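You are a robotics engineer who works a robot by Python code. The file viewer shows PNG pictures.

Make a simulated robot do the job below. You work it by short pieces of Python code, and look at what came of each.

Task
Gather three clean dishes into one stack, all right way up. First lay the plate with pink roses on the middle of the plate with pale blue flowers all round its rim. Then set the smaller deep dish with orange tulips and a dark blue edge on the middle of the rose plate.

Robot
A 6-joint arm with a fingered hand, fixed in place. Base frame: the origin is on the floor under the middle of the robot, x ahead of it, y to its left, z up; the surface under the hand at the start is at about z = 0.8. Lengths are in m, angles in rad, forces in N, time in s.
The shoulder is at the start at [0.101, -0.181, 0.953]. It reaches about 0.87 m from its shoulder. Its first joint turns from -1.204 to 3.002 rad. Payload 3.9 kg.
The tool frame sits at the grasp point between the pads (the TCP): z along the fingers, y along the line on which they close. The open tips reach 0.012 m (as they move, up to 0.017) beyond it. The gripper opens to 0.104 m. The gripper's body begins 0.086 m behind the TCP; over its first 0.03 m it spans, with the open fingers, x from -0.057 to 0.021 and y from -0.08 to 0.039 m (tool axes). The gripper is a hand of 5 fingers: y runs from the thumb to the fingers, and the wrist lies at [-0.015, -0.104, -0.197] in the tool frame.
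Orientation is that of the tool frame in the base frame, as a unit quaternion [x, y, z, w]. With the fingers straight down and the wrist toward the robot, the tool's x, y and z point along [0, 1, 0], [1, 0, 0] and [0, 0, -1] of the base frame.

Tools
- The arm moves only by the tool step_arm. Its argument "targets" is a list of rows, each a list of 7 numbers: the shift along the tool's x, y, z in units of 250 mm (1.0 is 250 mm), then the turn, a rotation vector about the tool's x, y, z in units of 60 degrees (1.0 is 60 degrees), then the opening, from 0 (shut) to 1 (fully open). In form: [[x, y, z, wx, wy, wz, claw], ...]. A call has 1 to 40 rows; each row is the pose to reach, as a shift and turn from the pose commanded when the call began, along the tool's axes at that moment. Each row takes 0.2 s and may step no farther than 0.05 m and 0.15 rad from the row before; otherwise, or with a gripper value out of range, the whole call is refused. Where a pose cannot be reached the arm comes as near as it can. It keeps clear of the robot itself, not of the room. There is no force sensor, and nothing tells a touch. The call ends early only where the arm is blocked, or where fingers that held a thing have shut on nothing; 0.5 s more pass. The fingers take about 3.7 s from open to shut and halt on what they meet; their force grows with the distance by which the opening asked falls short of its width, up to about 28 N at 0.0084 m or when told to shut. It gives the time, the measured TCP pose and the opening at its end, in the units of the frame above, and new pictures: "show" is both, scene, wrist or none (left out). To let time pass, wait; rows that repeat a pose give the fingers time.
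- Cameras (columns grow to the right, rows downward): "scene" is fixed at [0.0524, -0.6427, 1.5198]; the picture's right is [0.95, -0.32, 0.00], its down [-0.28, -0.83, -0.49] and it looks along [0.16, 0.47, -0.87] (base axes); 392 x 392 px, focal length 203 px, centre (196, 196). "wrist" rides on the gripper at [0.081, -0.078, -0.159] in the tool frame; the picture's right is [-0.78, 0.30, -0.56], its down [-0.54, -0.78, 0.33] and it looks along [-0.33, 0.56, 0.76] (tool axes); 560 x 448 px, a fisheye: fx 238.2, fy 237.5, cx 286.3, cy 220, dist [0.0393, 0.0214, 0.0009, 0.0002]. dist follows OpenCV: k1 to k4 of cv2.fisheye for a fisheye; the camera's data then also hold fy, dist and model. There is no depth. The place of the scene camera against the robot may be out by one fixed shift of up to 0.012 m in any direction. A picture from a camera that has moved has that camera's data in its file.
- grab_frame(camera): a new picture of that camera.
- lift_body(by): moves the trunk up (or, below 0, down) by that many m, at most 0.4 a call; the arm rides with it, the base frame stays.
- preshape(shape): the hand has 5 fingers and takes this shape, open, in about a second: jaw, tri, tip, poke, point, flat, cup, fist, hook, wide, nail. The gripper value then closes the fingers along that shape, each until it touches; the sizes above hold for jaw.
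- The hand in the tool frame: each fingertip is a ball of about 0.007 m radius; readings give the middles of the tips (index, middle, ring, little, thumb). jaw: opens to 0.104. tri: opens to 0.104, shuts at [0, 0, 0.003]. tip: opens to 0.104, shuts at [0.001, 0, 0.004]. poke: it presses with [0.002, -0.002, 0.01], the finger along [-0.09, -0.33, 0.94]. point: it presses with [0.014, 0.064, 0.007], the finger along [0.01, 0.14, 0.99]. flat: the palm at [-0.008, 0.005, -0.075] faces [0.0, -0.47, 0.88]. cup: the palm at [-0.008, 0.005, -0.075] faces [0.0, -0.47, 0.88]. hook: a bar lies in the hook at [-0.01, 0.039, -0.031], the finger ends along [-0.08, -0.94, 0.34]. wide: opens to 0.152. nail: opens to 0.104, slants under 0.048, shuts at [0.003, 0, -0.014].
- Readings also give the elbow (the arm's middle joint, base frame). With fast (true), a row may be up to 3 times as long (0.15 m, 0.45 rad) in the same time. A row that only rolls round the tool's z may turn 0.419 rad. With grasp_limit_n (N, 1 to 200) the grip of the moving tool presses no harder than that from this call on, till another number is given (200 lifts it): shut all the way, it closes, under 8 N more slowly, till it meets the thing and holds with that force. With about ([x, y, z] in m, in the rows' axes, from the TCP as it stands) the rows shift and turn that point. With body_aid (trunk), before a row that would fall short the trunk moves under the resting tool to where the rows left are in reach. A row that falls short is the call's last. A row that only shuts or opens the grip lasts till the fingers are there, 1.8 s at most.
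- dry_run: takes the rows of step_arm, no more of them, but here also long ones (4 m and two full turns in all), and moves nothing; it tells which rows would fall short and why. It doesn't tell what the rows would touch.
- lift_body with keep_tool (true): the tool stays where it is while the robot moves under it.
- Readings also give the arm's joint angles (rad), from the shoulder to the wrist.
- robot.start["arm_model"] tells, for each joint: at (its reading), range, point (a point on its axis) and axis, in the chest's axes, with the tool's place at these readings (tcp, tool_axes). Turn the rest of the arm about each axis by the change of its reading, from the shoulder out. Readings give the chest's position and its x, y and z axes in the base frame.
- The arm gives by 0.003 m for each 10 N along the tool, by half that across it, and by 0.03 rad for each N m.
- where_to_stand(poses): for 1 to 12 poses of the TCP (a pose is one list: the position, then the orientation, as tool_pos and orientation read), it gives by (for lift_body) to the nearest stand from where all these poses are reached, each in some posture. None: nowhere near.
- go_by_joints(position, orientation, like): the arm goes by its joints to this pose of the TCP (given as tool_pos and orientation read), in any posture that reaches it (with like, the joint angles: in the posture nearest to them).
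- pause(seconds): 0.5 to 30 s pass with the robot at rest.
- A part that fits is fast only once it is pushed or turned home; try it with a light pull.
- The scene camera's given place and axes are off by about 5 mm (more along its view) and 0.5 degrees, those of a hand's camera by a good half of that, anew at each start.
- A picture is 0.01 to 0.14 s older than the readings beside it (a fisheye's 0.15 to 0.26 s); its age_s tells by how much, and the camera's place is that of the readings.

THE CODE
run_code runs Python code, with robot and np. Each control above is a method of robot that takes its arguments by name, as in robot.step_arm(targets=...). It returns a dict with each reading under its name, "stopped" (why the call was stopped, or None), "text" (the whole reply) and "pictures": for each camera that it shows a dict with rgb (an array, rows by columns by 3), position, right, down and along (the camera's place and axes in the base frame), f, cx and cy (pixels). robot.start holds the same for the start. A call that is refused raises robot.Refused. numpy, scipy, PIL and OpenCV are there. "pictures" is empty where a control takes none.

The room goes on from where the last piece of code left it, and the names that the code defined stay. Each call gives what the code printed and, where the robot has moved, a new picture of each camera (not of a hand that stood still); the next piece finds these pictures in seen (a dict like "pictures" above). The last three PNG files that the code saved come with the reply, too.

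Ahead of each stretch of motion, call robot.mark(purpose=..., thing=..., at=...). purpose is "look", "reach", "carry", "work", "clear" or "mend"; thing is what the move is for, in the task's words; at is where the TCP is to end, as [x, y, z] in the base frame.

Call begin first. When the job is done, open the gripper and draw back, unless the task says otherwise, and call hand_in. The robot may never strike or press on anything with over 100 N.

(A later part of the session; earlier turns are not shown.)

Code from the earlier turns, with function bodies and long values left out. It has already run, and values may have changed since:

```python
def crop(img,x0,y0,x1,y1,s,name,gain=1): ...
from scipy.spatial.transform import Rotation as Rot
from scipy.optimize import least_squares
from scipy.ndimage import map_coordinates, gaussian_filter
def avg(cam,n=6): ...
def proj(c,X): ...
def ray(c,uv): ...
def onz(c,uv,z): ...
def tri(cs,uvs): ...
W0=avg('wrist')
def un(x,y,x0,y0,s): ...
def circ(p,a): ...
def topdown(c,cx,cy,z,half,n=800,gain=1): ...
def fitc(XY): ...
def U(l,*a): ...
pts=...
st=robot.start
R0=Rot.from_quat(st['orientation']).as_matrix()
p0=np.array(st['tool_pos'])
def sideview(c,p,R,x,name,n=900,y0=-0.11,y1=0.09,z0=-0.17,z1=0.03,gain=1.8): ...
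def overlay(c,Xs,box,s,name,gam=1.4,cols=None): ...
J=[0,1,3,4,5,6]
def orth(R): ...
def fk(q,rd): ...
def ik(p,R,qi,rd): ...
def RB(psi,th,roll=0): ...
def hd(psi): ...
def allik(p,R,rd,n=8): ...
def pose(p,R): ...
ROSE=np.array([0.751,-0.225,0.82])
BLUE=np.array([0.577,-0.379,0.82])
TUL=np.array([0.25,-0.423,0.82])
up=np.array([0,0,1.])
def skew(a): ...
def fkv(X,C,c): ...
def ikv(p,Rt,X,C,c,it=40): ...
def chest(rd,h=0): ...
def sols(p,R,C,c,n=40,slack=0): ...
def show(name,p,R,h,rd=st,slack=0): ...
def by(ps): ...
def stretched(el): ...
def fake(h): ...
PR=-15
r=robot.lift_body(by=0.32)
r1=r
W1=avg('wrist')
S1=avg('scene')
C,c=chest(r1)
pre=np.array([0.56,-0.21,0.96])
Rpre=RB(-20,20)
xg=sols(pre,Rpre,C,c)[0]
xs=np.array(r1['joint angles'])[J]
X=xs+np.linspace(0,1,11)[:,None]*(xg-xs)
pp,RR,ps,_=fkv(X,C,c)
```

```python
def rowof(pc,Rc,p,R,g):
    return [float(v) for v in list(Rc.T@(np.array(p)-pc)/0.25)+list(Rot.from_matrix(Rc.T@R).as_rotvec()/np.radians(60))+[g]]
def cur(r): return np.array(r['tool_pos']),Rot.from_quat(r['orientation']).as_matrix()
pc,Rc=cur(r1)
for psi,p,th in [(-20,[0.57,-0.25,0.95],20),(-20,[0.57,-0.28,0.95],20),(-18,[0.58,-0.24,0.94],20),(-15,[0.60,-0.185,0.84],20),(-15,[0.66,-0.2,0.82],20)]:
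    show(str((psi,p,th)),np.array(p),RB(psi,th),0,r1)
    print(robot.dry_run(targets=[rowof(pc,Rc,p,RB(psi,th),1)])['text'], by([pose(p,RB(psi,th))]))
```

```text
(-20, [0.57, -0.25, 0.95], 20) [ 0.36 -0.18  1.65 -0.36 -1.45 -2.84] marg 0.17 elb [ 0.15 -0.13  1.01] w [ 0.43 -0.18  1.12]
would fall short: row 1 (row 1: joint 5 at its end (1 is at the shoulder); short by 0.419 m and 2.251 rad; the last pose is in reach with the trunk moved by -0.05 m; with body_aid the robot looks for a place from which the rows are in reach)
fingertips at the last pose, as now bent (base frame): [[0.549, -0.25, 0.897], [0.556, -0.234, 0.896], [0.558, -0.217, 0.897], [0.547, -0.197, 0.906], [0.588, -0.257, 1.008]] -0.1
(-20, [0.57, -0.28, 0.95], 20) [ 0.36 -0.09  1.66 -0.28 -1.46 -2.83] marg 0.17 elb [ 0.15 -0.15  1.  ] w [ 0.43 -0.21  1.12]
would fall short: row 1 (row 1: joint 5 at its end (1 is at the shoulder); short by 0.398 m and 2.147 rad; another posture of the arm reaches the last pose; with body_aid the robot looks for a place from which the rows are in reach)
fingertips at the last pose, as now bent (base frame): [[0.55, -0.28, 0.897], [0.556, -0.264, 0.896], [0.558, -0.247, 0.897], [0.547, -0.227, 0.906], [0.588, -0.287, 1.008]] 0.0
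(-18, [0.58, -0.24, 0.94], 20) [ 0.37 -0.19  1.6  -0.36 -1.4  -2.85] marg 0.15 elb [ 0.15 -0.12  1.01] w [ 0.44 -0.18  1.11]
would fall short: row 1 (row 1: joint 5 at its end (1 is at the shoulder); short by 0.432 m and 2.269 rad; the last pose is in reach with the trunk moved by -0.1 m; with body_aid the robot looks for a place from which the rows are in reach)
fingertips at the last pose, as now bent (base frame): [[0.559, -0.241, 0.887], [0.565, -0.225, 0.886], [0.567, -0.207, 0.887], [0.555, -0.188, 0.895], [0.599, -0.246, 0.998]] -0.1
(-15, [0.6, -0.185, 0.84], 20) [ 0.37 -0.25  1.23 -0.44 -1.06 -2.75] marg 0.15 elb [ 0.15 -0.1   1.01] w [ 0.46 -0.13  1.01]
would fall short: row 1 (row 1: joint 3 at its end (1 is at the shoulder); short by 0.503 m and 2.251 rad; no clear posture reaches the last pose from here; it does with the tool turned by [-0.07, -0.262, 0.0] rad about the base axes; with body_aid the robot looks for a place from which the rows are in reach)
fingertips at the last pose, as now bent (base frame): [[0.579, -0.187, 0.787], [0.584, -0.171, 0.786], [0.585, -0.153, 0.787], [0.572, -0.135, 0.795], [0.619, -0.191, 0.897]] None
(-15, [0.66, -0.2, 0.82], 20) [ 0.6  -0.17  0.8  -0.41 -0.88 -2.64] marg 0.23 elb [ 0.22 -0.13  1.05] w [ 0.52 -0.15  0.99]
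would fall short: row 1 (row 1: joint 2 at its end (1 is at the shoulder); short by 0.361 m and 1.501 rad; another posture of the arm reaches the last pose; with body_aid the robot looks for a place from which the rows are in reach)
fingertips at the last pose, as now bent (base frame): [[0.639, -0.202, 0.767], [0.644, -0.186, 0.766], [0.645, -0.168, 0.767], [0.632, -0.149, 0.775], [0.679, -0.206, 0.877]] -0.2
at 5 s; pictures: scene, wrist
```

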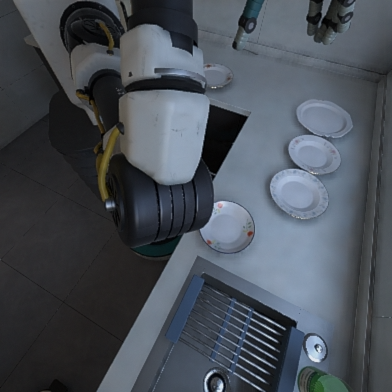

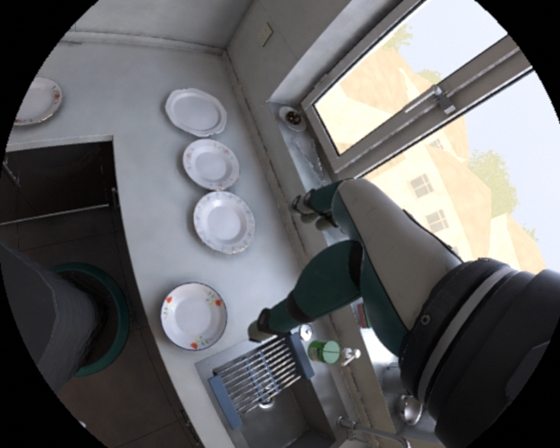

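```python
def okpose(p,R,rd):
    pc,Rc=cur(rd);t=robot.dry_run(targets=[rowof(pc,Rc,p,R,0.5)])['text']
    return 'direct' if 'would fall short' not in t else ('other' if 'another posture' in t else 'NO')
for psi in [-12,-9,-6,-3]:
    for d,z,th in [(0.16,0.03,22),(0.135,0.0,22),(0.095,0,22),(0.095,0.03,5),(0.095,0.06,-8)]:
        p=ROSE-d*hd(psi)+z*up
        show(str((psi,d,z,th,okpose(p,RB(psi,th),r1))),p,RB(psi,th),0,r1)
```

```text
(-12, 0.16, 0.03, 22, 'NO') [ 0.36 -0.23  1.31 -0.36 -1.15 -2.85] marg 0.15 elb [ 0.15 -0.11  1.01] w [ 0.46 -0.15  1.02]
(-12, 0.135, 0.0, 22, 'other') [ 0.44 -0.19  1.09 -0.35 -1.02 -2.79] marg 0.21 elb [ 0.18 -0.12  1.02] w [ 0.48 -0.15  0.99]
(-12, 0.095, 0, 22, 'other') [ 0.6  -0.15  0.85 -0.32 -0.93 -2.76] marg 0.25 elb [ 0.22 -0.13  1.05] w [ 0.52 -0.16  0.99]
(-12, 0.095, 0.03, 5, 'other') [ 0.44 -0.17  1.   -0.53 -0.65 -2.63] marg 0.23 elb [ 0.18 -0.13  1.02] w [ 0.48 -0.15  0.97]
(-12, 0.095, 0.06, -8, 'other') [ 0.37 -0.16  1.   -0.86 -0.41 -2.33] marg 0.24 elb [ 0.15 -0.13  1.01] w [ 0.46 -0.15  0.96]
(-12, 0.095, 0.06, -8, 'other') [0.35 0.05 1.24 2.86 0.55 0.38] marg 0.00 elb [ 0.15 -0.2   1.  ] w [ 0.46 -0.15  0.96]
(-9, 0.16, 0.03, 22, 'NO') [ 0.35 -0.19  1.35 -0.3  -1.16 -2.93] marg 0.08 elb [ 0.15 -0.12  1.01] w [ 0.45 -0.16  1.02]
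(-9, 0.135, 0.0, 22, 'other') [ 0.43 -0.16  1.13 -0.28 -1.03 -2.88] marg 0.12 elb [ 0.17 -0.13  1.02] w [ 0.48 -0.17  0.99]
(-9, 0.095, 0, 22, 'other') [ 0.58 -0.13  0.88 -0.26 -0.94 -2.84] marg 0.16 elb [ 0.21 -0.14  1.04] w [ 0.52 -0.17  0.99]
(-9, 0.095, 0.03, 5, 'other') [ 0.42 -0.15  1.04 -0.42 -0.66 -2.76] marg 0.24 elb [ 0.17 -0.13  1.02] w [ 0.47 -0.17  0.97]
(-9, 0.095, 0.06, -8, 'other') [ 0.35 -0.15  1.05 -0.68 -0.4  -2.53] marg 0.26 elb [ 0.15 -0.14  1.01] w [ 0.45 -0.16  0.96]
(-6, 0.16, 0.03, 22, 'other') [ 0.34 -0.16  1.38 -0.23 -1.17 -3.  ] marg 0.00 elb [ 0.15 -0.13  1.  ] w [ 0.45 -0.18  1.02]
(-6, 0.135, 0.0, 22, 'other') [ 0.42 -0.13  1.16 -0.22 -1.04 -2.96] marg 0.04 elb [ 0.17 -0.14  1.01] w [ 0.48 -0.18  0.99]
(-6, 0.095, 0, 22, 'other') [ 0.57 -0.11  0.92 -0.2  -0.95 -2.93] marg 0.07 elb [ 0.21 -0.15  1.04] w [ 0.52 -0.19  0.99]
(-6, 0.095, 0.03, 5, 'other') [ 0.41 -0.13  1.08 -0.32 -0.67 -2.88] marg 0.13 elb [ 0.17 -0.14  1.01] w [ 0.47 -0.18  0.97]
(-6, 0.095, 0.06, -8, 'other') [ 0.34 -0.13  1.1  -0.49 -0.41 -2.72] marg 0.27 elb [ 0.15 -0.14  1.  ] w [ 0.45 -0.18  0.96]
(-3, 0.095, 0.03, 5, 'other') [ 0.4  -0.1   1.12 -0.21 -0.68 -2.99] marg 0.01 elb [ 0.17 -0.15  1.01] w [ 0.47 -0.2   0.97]
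(-3, 0.095, 0.06, -8, 'other') [ 0.33 -0.1   1.15 -0.3  -0.42 -2.91] marg 0.09 elb [ 0.15 -0.15  1.  ] w [ 0.45 -0.19  0.96]
at 5 s; pictures: scene, wrist
```

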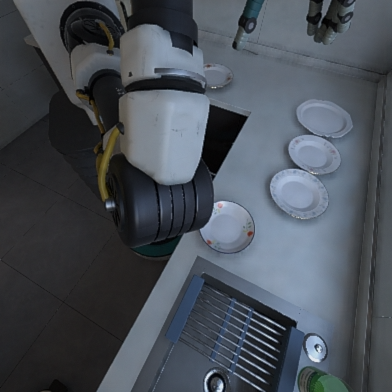

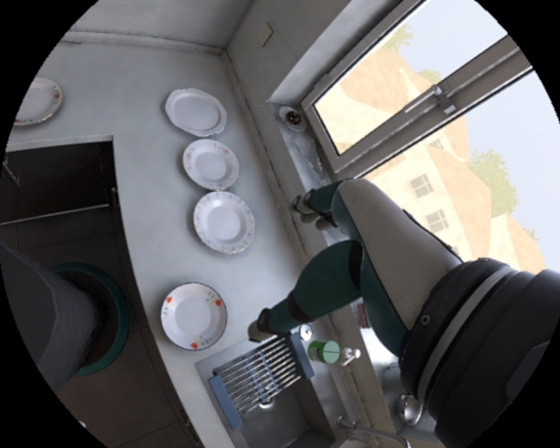

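```python
PR=-10
pre=np.array([0.585,-0.27,0.96]);Rpre=RB(-17,20)
s=sols(pre,Rpre,*chest(r1));print(s,okpose(pre,Rpre,r1))
like=np.zeros(7);like[J]=s[0]
robot.mark(purpose='reach',thing='plate with pink roses',at=[float(v) for v in ROSE-0.095*hd(PR)])
ps_=pose(pre,Rpre)
r2=robot.go_by_joints(position=ps_[:3],orientation=ps_[3:],like=[float(v) for v in like])
print(r2['text'])
W2=avg('wrist');S2=avg('scene')
crop(W2['rgb'],0,0,560,448,2,'c.png',1.2)
```

```text
[array([ 0.4005, -0.0969,  1.6329, -0.2567, -1.4695, -2.8817])] other
t: 10.8
tool_pos: [0.5827, -0.2706, 0.9605]
orientation: [-0.487, 0.658, -0.462, 0.342]
width: 0.1039
shape: jaw
fingertips: [[0.0062, 0.0577, 0.0033], [-0.0105, 0.0591, 0.004], [-0.0281, 0.0586, 0.001], [-0.0435, 0.0571, -0.0193], [0.0002, -0.0592, 0.002]]
joint angles: [0.396, -0.094, 0.0, 1.644, -0.255, -1.475, -2.883]
elbow: [0.1638, -0.1502, 1.0113]
trunk travel left (down, up): [-0.406, 0.051]
chest position: [-0.0268, -0.0021, 1.3025]
chest axes: [[1.0, 0.0, -0.0088], [0.0, 1.0, 0.0018], [0.0088, -0.0018, 1.0]]
at 11 s; pictures: scene, wrist, c.png
```

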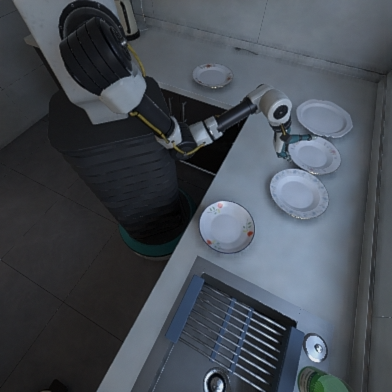

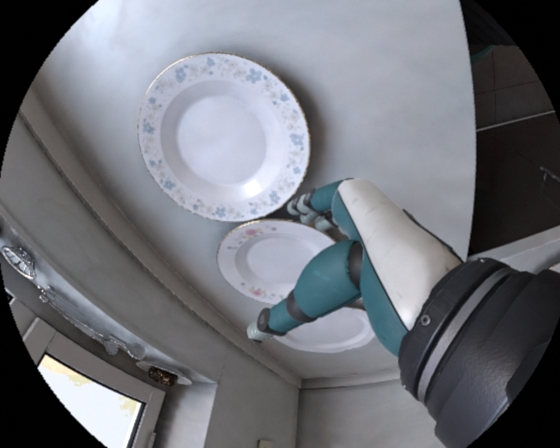

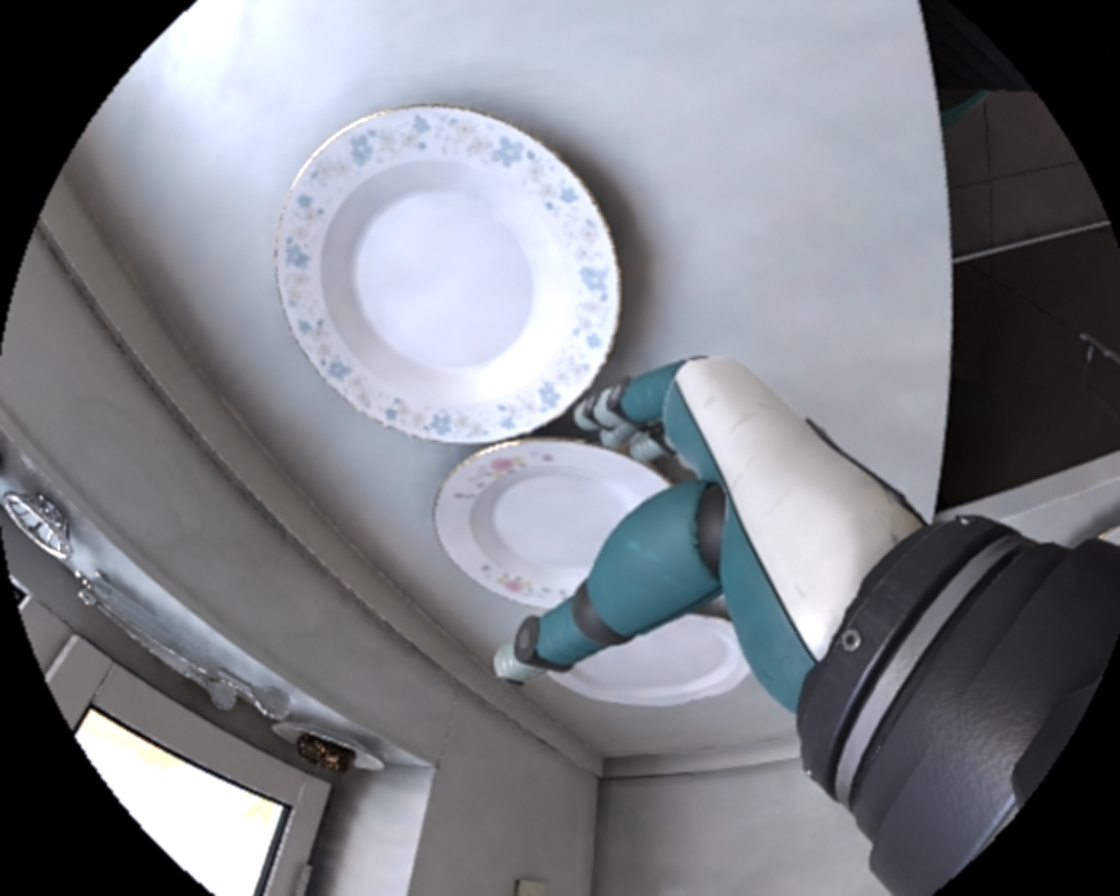

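```python
A=np.linspace(0,2*np.pi,90,endpoint=False)
est={'rose':[0.751,-0.225,0.82,0.113],'blue':[0.578,-0.378,0.82,0.1135],'tulip':[0.252,-0.424,0.823,0.1]}
overlay(W2,[circ(est['rose'],A),circ(est['blue'],A)],(125,40,365,320),4,'a.png',0.8)
crop(W2['rgb'],125,40,365,320,4,'b.png',1)
# counter edge
e0=onz(W0,np.array([[116,60],[128,230],[190,415]]),0.79)
print(e0)
L=e0[0]+np.linspace(0,1,60)[:,None]*(e0[2]-e0[0])
overlay(W2,[L],(0,0,560,448),2,'c.png')
```

```text
[[ 0.6108  0.1197  0.79  ]
 [ 0.2941 -0.1943  0.79  ]
 [ 0.0565 -0.4287  0.79  ]]
at 11 s; pictures: a.png, b.png, c.png
```

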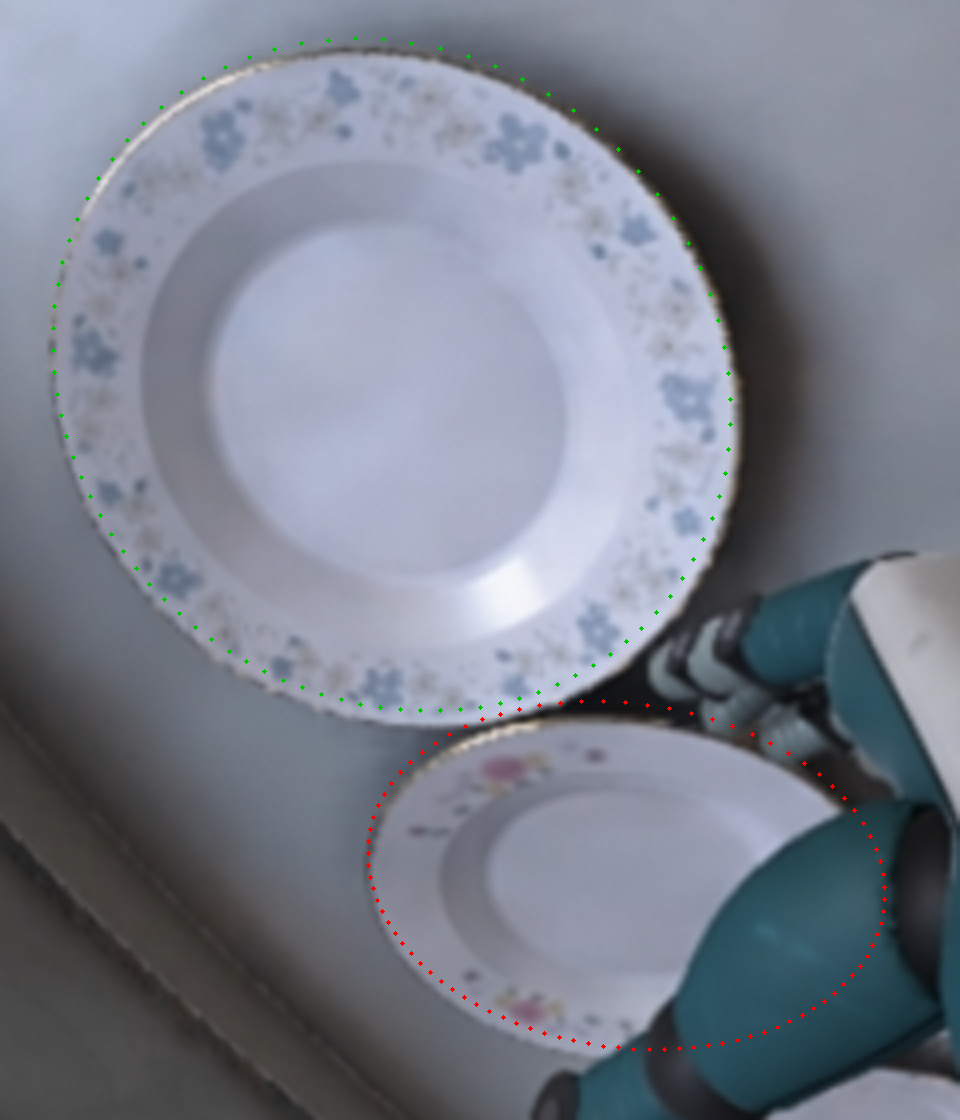

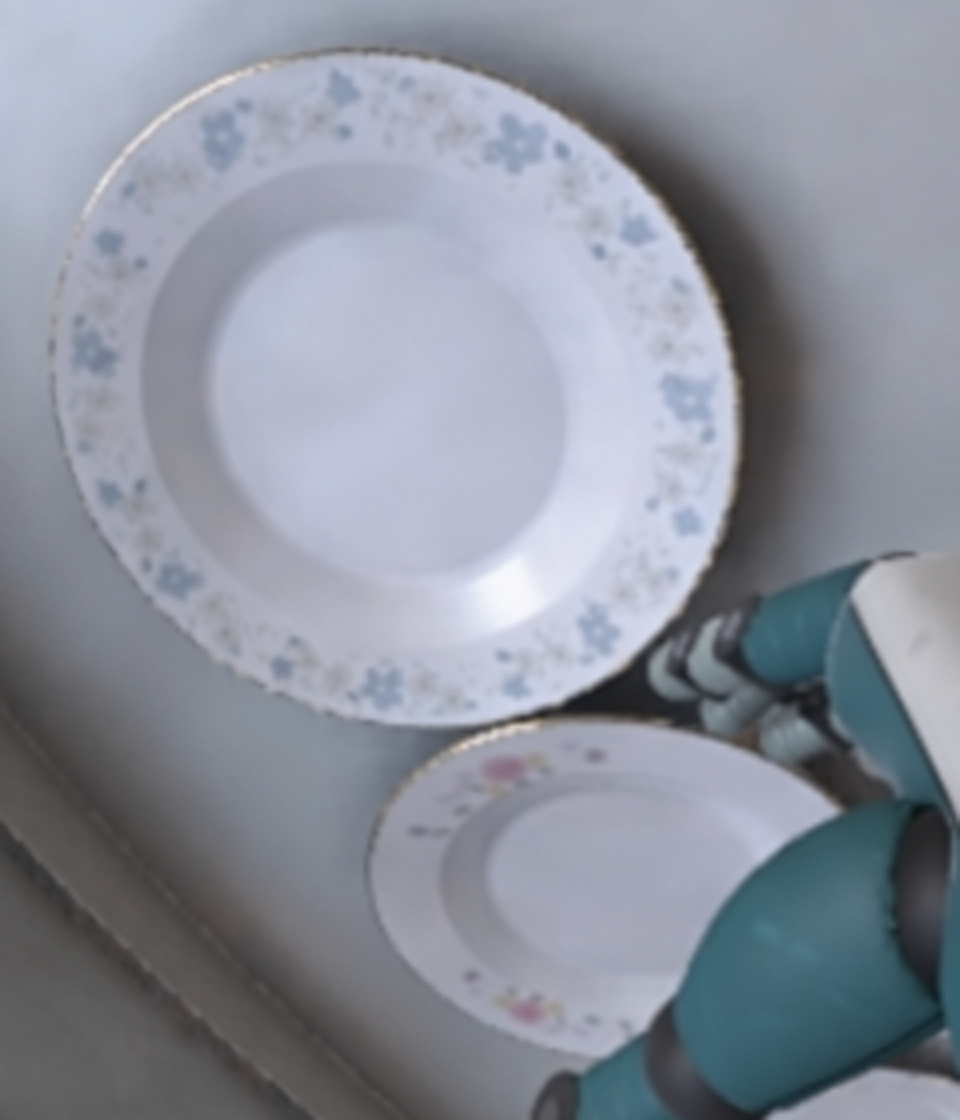

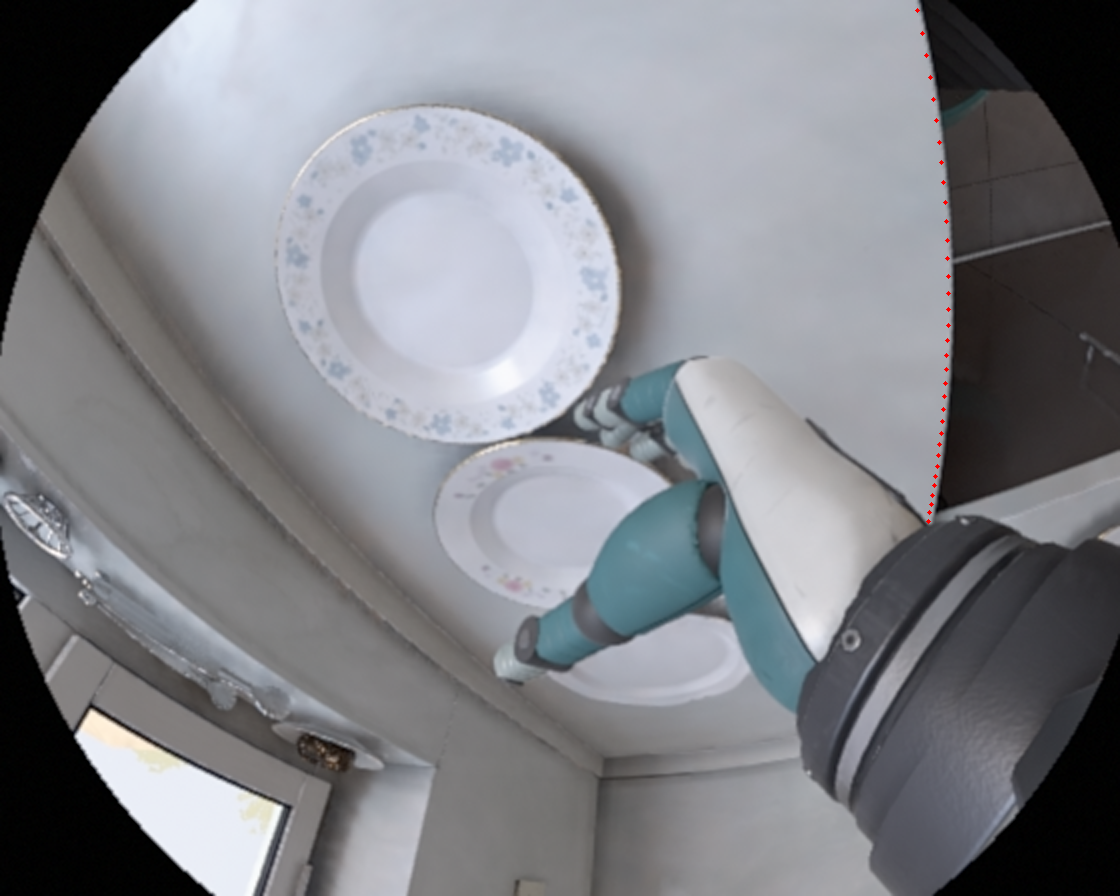

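```python
cams={'S':S2,'W0':W0,'W1':W1,'W2':W2}
obs=[]  # (cam, circle name, uv, sigma)
for k,(s,w) in pts.items():
    sg=1.0 if k.endswith('_in') else 0.6
    obs+= [('S',k,s,sg),('W0',k,w,sg)]
obs+=[('W2','blue',U([(50,350),(80,220),(160,120),(260,62),(360,47),(480,68),(590,130),(690,240),(741,400),(722,550),(640,660),(540,710),(430,728),(300,702),(180,625),(95,520)],125,40,4),0.6),
('W2','rose',U([(367,865),(385,805),(440,752),(520,722),(600,715),(700,729),(800,775),(385,935),(440,995),(520,1038),(590,1056)],125,40,4),0.6),
('W2','blue_in',U([(209,385),(235,295),(300,238),(375,220),(480,260),(567,420),(535,520),(430,577),(330,560),(245,490)],125,40,4),1),
('W2','blue_mid',U([(141,375),(170,265),(250,188),(360,159),(175,500),(260,600),(420,648),(540,612),(638,430),(560,245)],125,40,4),1),
('W2','rose_mid',U([(440,875),(465,820),(530,783),(610,772),(700,786),(460,930),(520,980)],125,40,4),1),
('W2','rose_in',U([(487,875),(510,825),(590,791),(700,815),(520,935),(600,970),(670,973)],125,40,4),1),
('W1','rose',U([(257,480),(285,405),(340,364),(400,352),(490,375),(565,440),(599,530),(575,615),(480,660),(380,645),(295,580)],140,80,6),0.6),
('W1','blue',U([(320,820),(350,735),(410,683),(490,666),(580,695),(660,775),(694,885),(660,990),(550,1046),(440,1020),(350,930)],140,80,6),0.6),
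('W1','rose_in',U([(333,505),(360,452),(420,433),(490,465),(520,530),(500,580),(440,598),(370,570)],140,80,6),1),
('W1','blue_in',U([(406,840),(435,780),(495,759),(570,795),(605,870),(580,935),(515,960),(440,925)],140,80,6),1),
('W1','rose_mid',U([(553,535),(525,590),(450,615),(520,450),(410,398)],140,80,6),1),
('W1','blue_mid',U([(641,875),(610,955),(530,987),(605,775),(490,712)],140,80,6),1),
('W0','blue_mid',U([(705,880),(675,950),(595,972),(670,775),(510,668)],160,10,5),1),
('W0','rose_mid',U([(580,510),(555,555),(490,566),(540,430),(390,353)],160,10,5),1),
('S','blue_mid',U([(583,755),(540,840),(440,872),(540,640),(340,548)],255,115,9),1),
('S','rose_mid',U([(700,400),(665,460),(570,488),(650,315),(480,230)],255,115,9),1),
('W1','tulip',U([(119,370),(160,225),(260,125),(385,94),(520,128),(620,225),(661,370),(625,505),(530,607),(400,647),(265,610),(160,510)],145,270,8),0.6),
('W1','tulip_in',U([(240,370),(285,265),(380,222),(490,270),(530,375),(490,480),(390,520),(280,470)],145,270,8),1),
]
def edge_pts(c,X,rad=4,sign=0,thr=15):
    uv=proj(c,X);t=np.gradient(uv,axis=0);t/=np.linalg.norm(t,axis=1)[:,None];nn=np.c_[t[:,1],-t[:,0]]
    g=c['rgb'].mean(2);s=np.linspace(-rad,rad,int(rad*20+1));out=[]
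    for u,n in zip(uv,nn):
        if not(8<u[0]<g.shape[1]-8 and 8<u[1]<g.shape[0]-8): continue
        pr=map_coordinates(g,[u[1]+s*n[1],u[0]+s*n[0]],order=3);d=np.gradient(pr,s)
        d=np.abs(d) if sign==0 else d*sign
        i=d.argmax()
        if d[i]>thr and 0<i<len(s)-1: out.append(u+s[i]*n)
    return np.array(out)
def LL(a,b,n=14): return e0[0]+np.linspace(a,b,n)[:,None]*(e0[2]-e0[0])
lobs=[('S',edge_pts(S2,LL(0.35,1.3))),('W2',edge_pts(W2,LL(0.12,0.55)))]
# W0/W1 look at the edge from in front of the counter: only near-vertical parts are unbiased, so leave them out; use sink corner for the top
pobs={'sink':[('S',un(139,1028,170,50,5)),('W0',un(466,781,0,0,2)),('W1',un(392,748,145,270,8))],
't1':[('S',un(248,778,170,50,5)),('W0',un(190,343,160,230,6)),('W1',un(192,238,145,270,8))],
't2':[('S',un(400,918,170,50,5)),('W0',un(660,371,160,230,6)),('W1',un(588,262,145,270,8))],
't3':[('S',un(196,961,170,50,5)),('W0',un(447,803,160,230,6)),('W1',un(394,605,145,270,8))],
'r1':[('S',un(375,240,255,115,9)),('W0',un(298,381,160,10,5)),('W1',un(290,455,140,80,6))],
'r2':[('S',un(706,332,255,115,9)),('W0',un(537,405,160,10,5)),('W1',un(516,428,140,80,6)),('W2',un(527,1012,125,40,4))],
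'r3':[('S',un(510,494,255,115,9)),('W0',un(517,581,160,10,5)),('W1',un(483,628,140,80,6)),('W2',un(504,768,125,40,4))],
'b1':[('S',un(357,513,255,115,9)),('W0',un(447,647,160,10,5)),('W1',un(412,708,140,80,6)),('W2',un(598,630,125,40,4))],
'b2':[('S',un(540,587,255,115,9)),('W0',un(585,662,160,10,5)),('W1',un(542,699,140,80,6)),('W2',un(383,688,125,40,4))],
'b3':[('S',un(626,750,255,115,9)),('W0',un(704,773,160,10,5)),('W1',un(649,794,140,80,6)),('W2',un(178,579,125,40,4))],
'b4':[('S',un(320,868,255,115,9)),('W1',un(559,1010,140,80,6)),('W2',un(222,139,125,40,4))],
'b5':[('S',un(175,720,255,115,9)),('W0',un(458,939,160,10,5)),('W1',un(411,970,140,80,6)),('W2',un(516,143,125,40,4))],
'b6':[('S',un(200,573,255,115,9)),('W0',un(373,767,160,10,5)),('W1',un(345,826,140,80,6)),('W2',un(689,397,125,40,4))],
'b7':[('S',un(530,885,255,115,9)),('W1',un(658,930,140,80,6)),('W2',un(94,352,125,40,4))],
}
def adj(c,d):
    M=orth(np.array([c['right'],c['down'],c['along']]).T);o=dict(c)
    o['position']=c['position']+M@d[:3];M=M@Rot.from_rotvec(d[3:]).as_matrix()
    o['right'],o['down'],o['along']=M.T;return o
def cres(c,p,uv):
    X=onz(c,uv,p[2]);a=np.arctan2(X[:,1]-p[1],X[:,0]-p[0])
    u=proj(c,circ(p,a));t=proj(c,circ(p,a+1e-3))-u;t/=np.linalg.norm(t,axis=1)[:,None]
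    return (uv-u)[:,0]*t[:,1]-(uv-u)[:,1]*t[:,0]
def bundle():
    wn=[k for k in cams if k!='S'];pn=list(pobs)
    x0={'S':np.zeros(6),'W':np.zeros(6),'line':np.array([0.347,np.radians(44.7),0.79])}
    for k in wn:x0[k]=np.zeros(6)
    for k in est:
        x0[k]=np.array(est[k]);x0[k+'_in']=np.array([0.8,0.063])
        if k!='tulip': x0[k+'_mid']=np.array([0.81,0.085])
    for k in pn:x0[k]=tri([cams[a] for a,b in pobs[k]],[b for a,b in pobs[k]])[0]
    keys=list(x0);idx=np.cumsum([0]+[len(x0[k]) for k in keys])
    def unp(x): return {k:x[idx[i]:idx[i+1]] for i,k in enumerate(keys)}
    def cc(v): return {k:adj(c,v['S'] if k=='S' else v['W']+v[k]) for k,c in cams.items()}
    def f(x):
        v=unp(x);cs=cc(v);o=[v['S']/np.r_[[0.008]*3,[0.008]*3],v['W']/np.r_[[0.0025]*3,[0.005]*3]]
        o+=[v[k]/np.r_[[0.0007]*3,[0.002]*3] for k in wn]
        for cn,k,uv,sg in obs:
            p=v[k] if '_' not in k else np.r_[v[k.split('_')[0]][:2],v[k]]
            o.append(cres(cs[cn],p,uv)/sg)
        for cn,uv in lobs:
            X=onz(cs[cn],uv,v['line'][2]);dist=np.linalg.norm(X-cs[cn]['position'],axis=1)
            o.append((X[:,0]*np.sin(v['line'][1])-X[:,1]*np.cos(v['line'][1])-v['line'][0])/dist*220/0.8)
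        o.append([(v['line'][2]-v['sink'][2]+0.001)/0.001])
        for k in pn:
            for cn,uv in pobs[k]: o.append((proj(cs[cn],v[k])[0]-uv)/0.45)
        return np.concatenate(o)
    s=least_squares(f,np.concatenate([x0[k] for k in keys]),loss='soft_l1',x_scale=0.01)
    v=unp(s.x);sd=unp(np.sqrt(np.diag(np.linalg.pinv(s.jac.T@s.jac))))
    print('rms',np.sqrt(np.mean(s.fun**2)),np.abs(s.fun).max())
    for k in keys: print(k,v[k],sd[k])
    return v,cc(v)
V,CS=bundle()
```

```text
rms 0.5652895269244895 3.0165218520102957
S [ 0.0075 -0.0044  0.0121 -0.0037  0.003  -0.0108] [0.0044 0.004  0.0049 0.0051 0.0054 0.0046]
W [-0.0032 -0.0014 -0.0015  0.0034  0.0063 -0.0002] [0.0016 0.0012 0.0031 0.0026 0.0027 0.0038]
line [0.3457 0.7895 0.7948] [0.0024 0.0044 0.0042]
W0 [ 0.0001  0.     -0.0002 -0.0023  0.0024  0.0009] [0.0007 0.0007 0.0006 0.0029 0.0025 0.0018]
W1 [-0.0001 -0.     -0.      0.0033 -0.0009 -0.0004] [0.0007 0.0007 0.0007 0.0028 0.0019 0.0016]
W2 [-0.0001 -0.0001  0.0001  0.0002 -0.0001 -0.0004] [0.0007 0.0007 0.0007 0.0019 0.0019 0.0018]
rose [ 0.75   -0.2258  0.8252  0.1127] [0.0031 0.0014 0.0035 0.0007]
rose_in [0.808  0.0617] [0.0036 0.0007]
rose_mid [0.8181 0.0804] [0.0037 0.0008]
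blue [ 0.578  -0.3771  0.8244  0.1139] [0.0023 0.0011 0.003  0.0006]
blue_in [0.8063 0.062 ] [0.0032 0.0005]
blue_mid [0.8175 0.0829] [0.0033 0.0006]
tulip [ 0.2527 -0.4221  0.8284  0.0998] [0.0021 0.0015 0.004  0.0007]
tulip_in [0.8075 0.0552] [0.0046 0.0007]
sink [ 0.1236 -0.4831  0.7959] [0.0023 0.0022 0.0042]
t1 [ 0.2616 -0.3352  0.8191] [0.0022 0.0015 0.0051]
t2 [ 0.3213 -0.4724  0.821 ] [0.0023 0.0018 0.0042]
t3 [ 0.1731 -0.4565  0.8194] [0.0022 0.002  0.0045]
r1 [ 0.7165 -0.1374  0.8224] [0.0047 0.0021 0.0049]
r2 [ 0.8403 -0.2412  0.8227] [0.005  0.0018 0.0044]
r3 [ 0.6939 -0.2962  0.8181] [0.004  0.0013 0.0046]
b1 [ 0.6156 -0.2858  0.8235] [0.0032 0.0012 0.0043]
b2 [ 0.6723 -0.3488  0.8226] [0.0038 0.0013 0.0046]
b3 [ 0.6568 -0.4326  0.8246] [0.0031 0.0015 0.0038]
b4 [ 0.5039 -0.4415  0.8243] [0.0023 0.0015 0.0037]
b5 [ 0.4801 -0.36    0.8223] [0.0022 0.0012 0.0036]
b6 [ 0.5309 -0.2898  0.8195] [0.0025 0.0011 0.0039]
b7 [ 0.5821 -0.4746  0.823 ] [0.0026 0.0017 0.0036]
at 11 s; pictures: none, as the robot has not moved
```

```python
p1,R1=cur(r1);p2,R2=cur(r2)
T=np.array(st['fingertips'])
Sa=adj(S1,V['S'])
overlay(Sa,[t[None]@R1.T+p1 for t in T],(215,0,365,70),7,'a.png',1.8)
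print('cam in tool',R1.T@(Sa['position']-p1))
print((proj(S1,T@R1.T+p1)-[215,0]+.5)*7)
overlay(CS['W2'],[t[None]@R2.T+p2 for t in T],(275,170,365,245),12,'b.png',1.6)
print((proj(W2,T@R2.T+p2)-[275,170]+.5)*12)
overlay(CS['S'],[t[None]@R2.T+p2 for t in T],(250,90,330,170),12,'c.png',1.8)
```

```text
cam in tool [-0.2785 -0.2055 -0.1337]
[[656.5018 219.3401]
 [706.3484 258.7252]
 [763.2337 282.5263]
 [867.795  195.4683]
 [166.5712 314.9353]]
[[ 230.501   433.3372]
 [ 389.5454  539.0025]
 [ 570.6276  647.5203]
 [ 875.6596  682.403 ]
 [-232.7067 1950.2955]]
at 11 s; pictures: a.png, b.png, c.png
```

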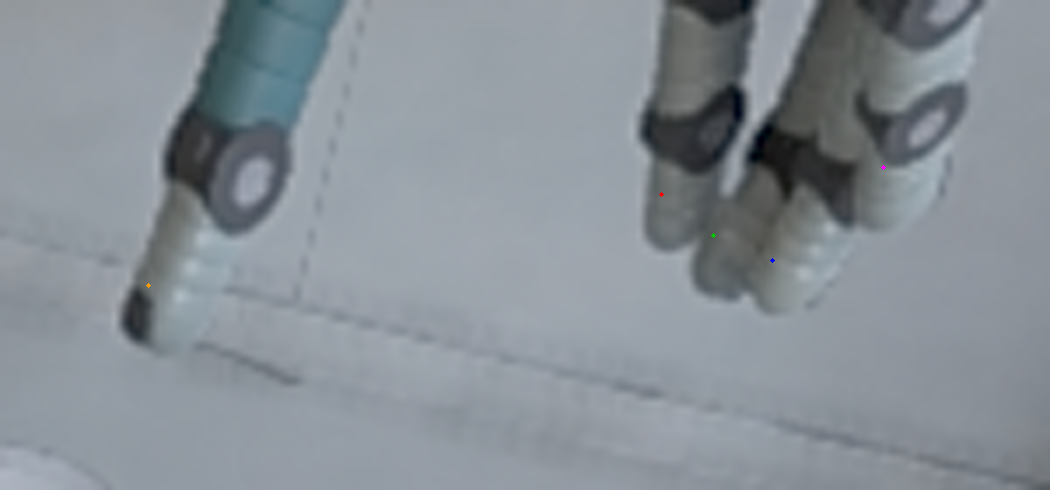

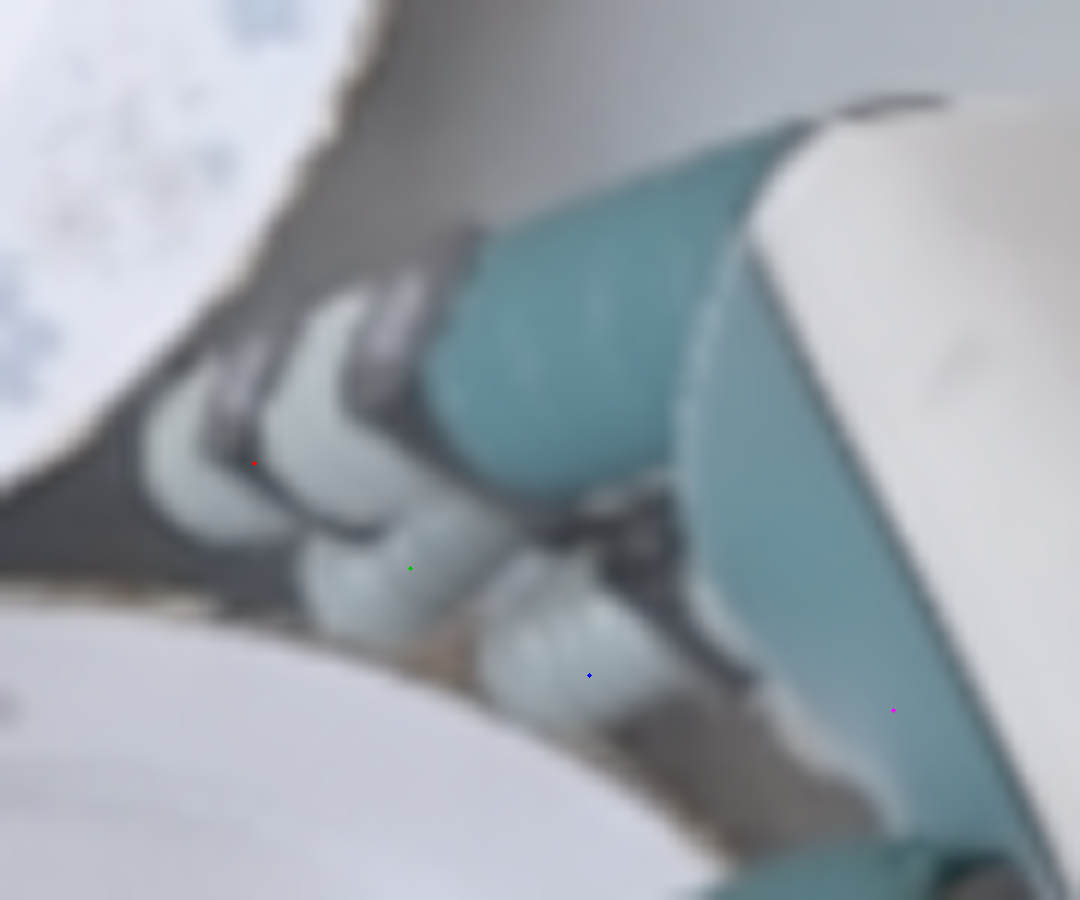

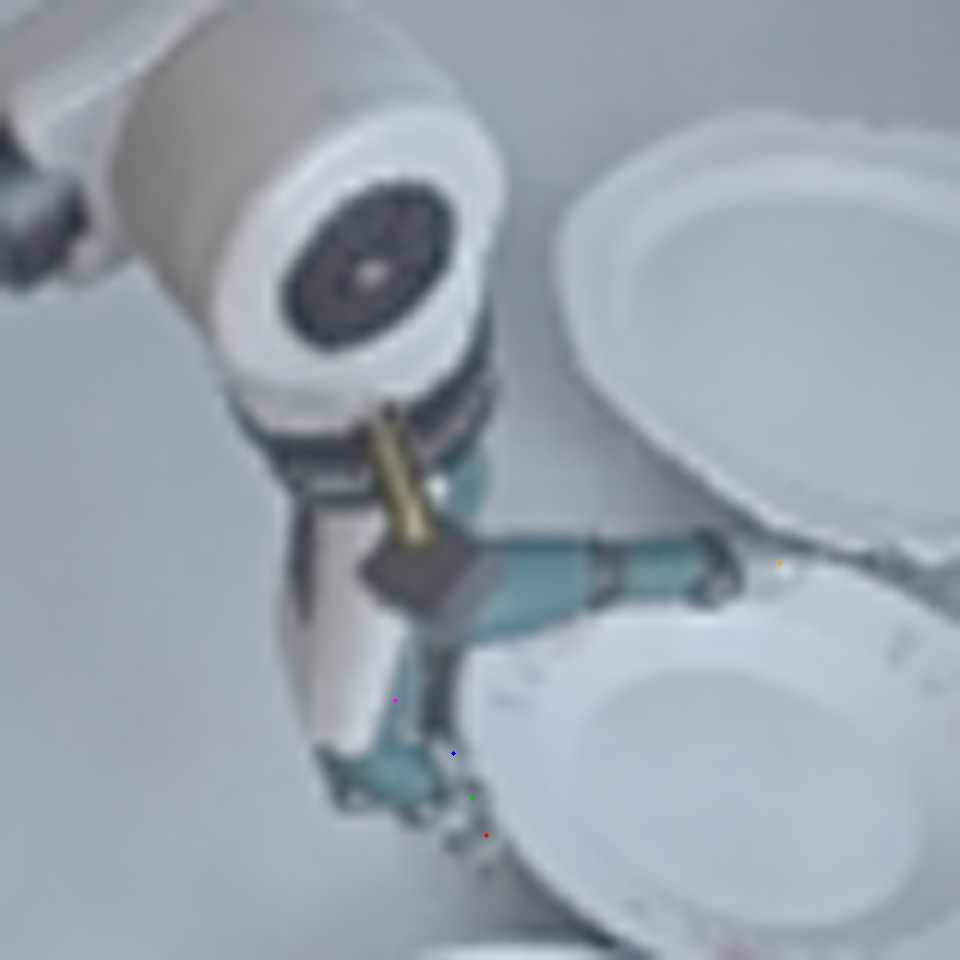

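```python
T=np.array(st['fingertips'])
kobs=[('S',T@R1.T+p1,U([(680,212),(728,260),(788,275),(897,190),(168,310)],215,0,7),1.5),
('W2',T[:3]@R2.T+p2,U([(230,450),(380,565),(565,645)],275,170,12),1.5),
('W2',T[4:]@R2.T+p2,U([(138,862)],230,160,5),1.5),
('S',T[[0,4]]@R2.T+p2,U([(483,855),(778,578)],250,90,12),0.8),
('S',T[4:]@R0.T+p0,U([(529,437)],110,90,5),0.8)]
def bundle(verbose=True):
    wn=[k for k in cams if k!='S'];pn=list(pobs)
    x0={'S':np.zeros(6),'W':np.zeros(6),'line':np.array([0.347,np.radians(44.7),0.79])}
    for k in wn:x0[k]=np.zeros(6)
    for k in est:
        x0[k]=np.array(est[k]);x0[k+'_in']=np.array([0.8,0.063])
        if any(o[1]==k+'_mid' for o in obs): x0[k+'_mid']=np.array([0.81,0.085])
    for k in pn:x0[k]=tri([cams[a] for a,b in pobs[k]],[b for a,b in pobs[k]])[0]
    keys=list(x0);idx=np.cumsum([0]+[len(x0[k]) for k in keys])
    def unp(x): return {k:x[idx[i]:idx[i+1]] for i,k in enumerate(keys)}
    def cc(v): return {k:adj(c,v['S'] if k=='S' else v['W']+v[k]) for k,c in cams.items()}
    def f(x):
        v=unp(x);cs=cc(v);o=[v['S']/np.r_[[0.008]*3,[0.008]*3],v['W']/np.r_[[0.0025]*3,[0.005]*3]]
        o+=[v[k]/np.r_[[0.0007]*3,[0.002]*3] for k in wn]
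        for cn,k,uv,sg in obs:
            p=v[k] if '_' not in k else np.r_[v[k.split('_')[0]][:2],v[k]]
            o.append(cres(cs[cn],p,uv)/sg)
        for cn,X,uv,sg in kobs: o.append((proj(cs[cn],X)-uv).ravel()/sg)
        for cn,uv in lobs:
            X=onz(cs[cn],uv,v['line'][2]);dist=np.linalg.norm(X-cs[cn]['position'],axis=1)
            o.append((X[:,0]*np.sin(v['line'][1])-X[:,1]*np.cos(v['line'][1])-v['line'][0])/dist*220/0.8)
        o.append([(v['line'][2]-v['sink'][2]+0.001)/0.001])
        for k in pn:
            for cn,uv in pobs[k]: o.append((proj(cs[cn],v[k])[0]-uv)/0.45)
        return np.concatenate(o)
    s=least_squares(f,np.concatenate([x0[k] for k in keys]),loss='soft_l1',x_scale=0.01)
    v=unp(s.x);sd=unp(np.sqrt(np.diag(np.linalg.pinv(s.jac.T@s.jac))))
    print('rms',np.sqrt(np.mean(s.fun**2)),np.abs(s.fun).max())
    for k in keys:
        if verbose or k not in pn: print(k,v[k],sd[k])
    return v,cc(v)
V,CS=bundle(False)
from scipy.interpolate import PchipInterpolator
def path(wps,ns):
    # wps rows: x,y,z,psi,theta,roll,grip ; ns: rows per leg
    wps=np.array(wps,float);t=np.r_[0,np.cumsum(ns)]
    f=PchipInterpolator(np.r_[-1,t,t[-1]+1],np.r_[wps[:1],wps,wps[-1:]])
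    return f(np.arange(1,t[-1]+1))
CMD=np.r_[pre,-17,20,0,1]
def mkrows(W): 
    return [rowof(CMD[:3],RB(*CMD[3:6]),w[:3],RB(*w[3:6]),float(np.clip(w[6],0,1))) for w in W]
def dry(W): print(robot.dry_run(targets=mkrows(W))['text'])
def angs(R):
    z=R[:,2];psi=np.degrees(np.arctan2(z[1],z[0]));th=np.degrees(-np.arcsin(z[2]))
    s=least_squares(lambda a:(RB(*a)-R).ravel(),[psi,th,0]);return s.x
def go(W,**kw):
    global CMD,last
    r=robot.step_arm(targets=mkrows(W),**kw);last=r
    CMD=np.array(W[-1],float);p,R=cur(r)
    print(r['text']);print('stopped',r['stopped'],'meas-cmd',p-CMD[:3],angs(R).round(2))
    print('tips',np.array(r['fingertips'])@R.T+p)
    return r
ROSE=V['rose'][:3].copy();BLUE=V['blue'][:3].copy()
def tcpF(ctr,rad,z,psi,th,F=(-0.004,0.0585,0.0037),roll=0):
    return np.r_[(np.array(ctr)-rad*hd(psi))[:2],z]-RB(psi,th,roll)@np.array(F)
g1=tcpF(ROSE,0.135,0.823,PR,18);print(g1)
W=path([CMD,np.r_[0.615,-0.225,0.92,-11,19,0,1],np.r_[g1,PR,18,0,1]],[5,5])
dry(W)
```

```text
rms 0.5730784184681444 3.0049375277965225
S [ 0.0032 -0.0068  0.0101 -0.0056  0.0057 -0.0131] [0.0016 0.0024 0.0017 0.0034 0.0018 0.0039]
W [-0.0019 -0.0008 -0.0051  0.0034  0.0057 -0.0005] [0.0011 0.001  0.0019 0.0024 0.0024 0.0035]
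line [0.344  0.7902 0.7979] [0.0017 0.0042 0.0033]
W0 [ 0.     -0.     -0.0003 -0.0014  0.0019  0.001 ] [0.0007 0.0007 0.0007 0.0023 0.0022 0.0018]
W1 [-0.0001 -0.0001 -0.0001  0.0041 -0.0011 -0.0004] [0.0007 0.0007 0.0007 0.0024 0.0019 0.0016]
W2 [-0.      0.      0.0002 -0.0002  0.0002 -0.0006] [0.0007 0.0007 0.0007 0.0019 0.0019 0.0018]
rose [ 0.7479 -0.2248  0.8285  0.1127] [0.0026 0.001  0.0027 0.0007]
rose_in [0.8113 0.0617] [0.0028 0.0007]
rose_mid [0.8214 0.0805] [0.0028 0.0008]
blue [ 0.5761 -0.3762  0.8275  0.1139] [0.0016 0.0007 0.0021 0.0005]
blue_in [0.8094 0.062 ] [0.0023 0.0005]
blue_mid [0.8207 0.0829] [0.0024 0.0006]
tulip [ 0.2507 -0.4216  0.8314  0.0998] [0.0014 0.0014 0.0033 0.0006]
tulip_in [0.8105 0.0552] [0.0039 0.0006]
[ 0.6286 -0.2079  0.8798]
every row is in reach
fingertips at the last pose, as now bent (base frame): [[0.613, -0.211, 0.824], [0.616, -0.195, 0.822], [0.616, -0.177, 0.824], [0.601, -0.159, 0.831], [0.648, -0.211, 0.935]]
at 11 s; pictures: scene, wrist
```

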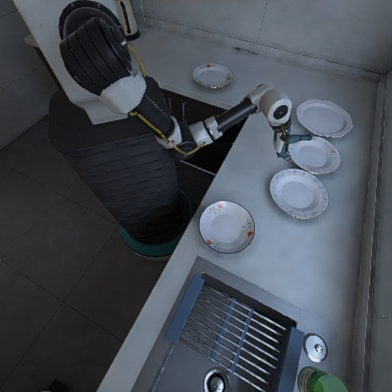

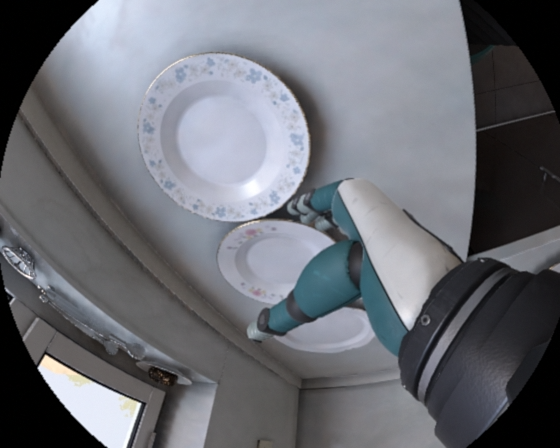

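```python
robot.mark(purpose='reach',thing='plate with pink roses',at=[float(v) for v in g1])
r3=go(W)
W3=avg('wrist');S3=avg('scene');p3,R3=cur(r3)
crop(W3['rgb'],110,20,400,330,4,'a.png',1.1)
overlay(adj(W3,V['W']),[circ(V['rose'],A),circ(V['blue'],A),T@R3.T+p3],(110,20,400,330),4,'b.png',1.2)
crop(S3['rgb'],240,110,350,210,9,'c.png',1.4)
```

```text
t: 13.1
tool_pos: [0.629, -0.2078, 0.8807]
orientation: [-0.521, 0.62, -0.45, 0.376]
width: 0.1039
shape: jaw
fingertips: [[0.0062, 0.0577, 0.0033], [-0.0105, 0.0591, 0.004], [-0.0281, 0.0586, 0.001], [-0.0435, 0.0571, -0.0193], [0.0002, -0.0592, 0.002]]
joint angles: [0.429, -0.178, 0.0, 1.288, -0.309, -1.121, -2.896]
elbow: [0.1724, -0.1256, 1.0193]
joints allow a turn about the tool's z of: [2.094, 0.0]
trunk travel left (down, up): [-0.406, 0.051]
chest position: [-0.0266, -0.0018, 1.3025]
chest axes: [[1.0, 0.0, -0.009], [0.0, 1.0, 0.0016], [0.009, -0.0016, 1.0]]
stopped None meas-cmd [0.0004 0.0001 0.0009] [-10.03  18.18  -0.15]
tips [[ 0.6133 -0.2115  0.8249]
 [ 0.6164 -0.1951  0.8233]
 [ 0.6168 -0.1773  0.8246]
 [ 0.601  -0.1588  0.8324]
 [ 0.6491 -0.2114  0.9363]]
at 13 s; pictures: scene, wrist, a.png, b.png, c.png
```

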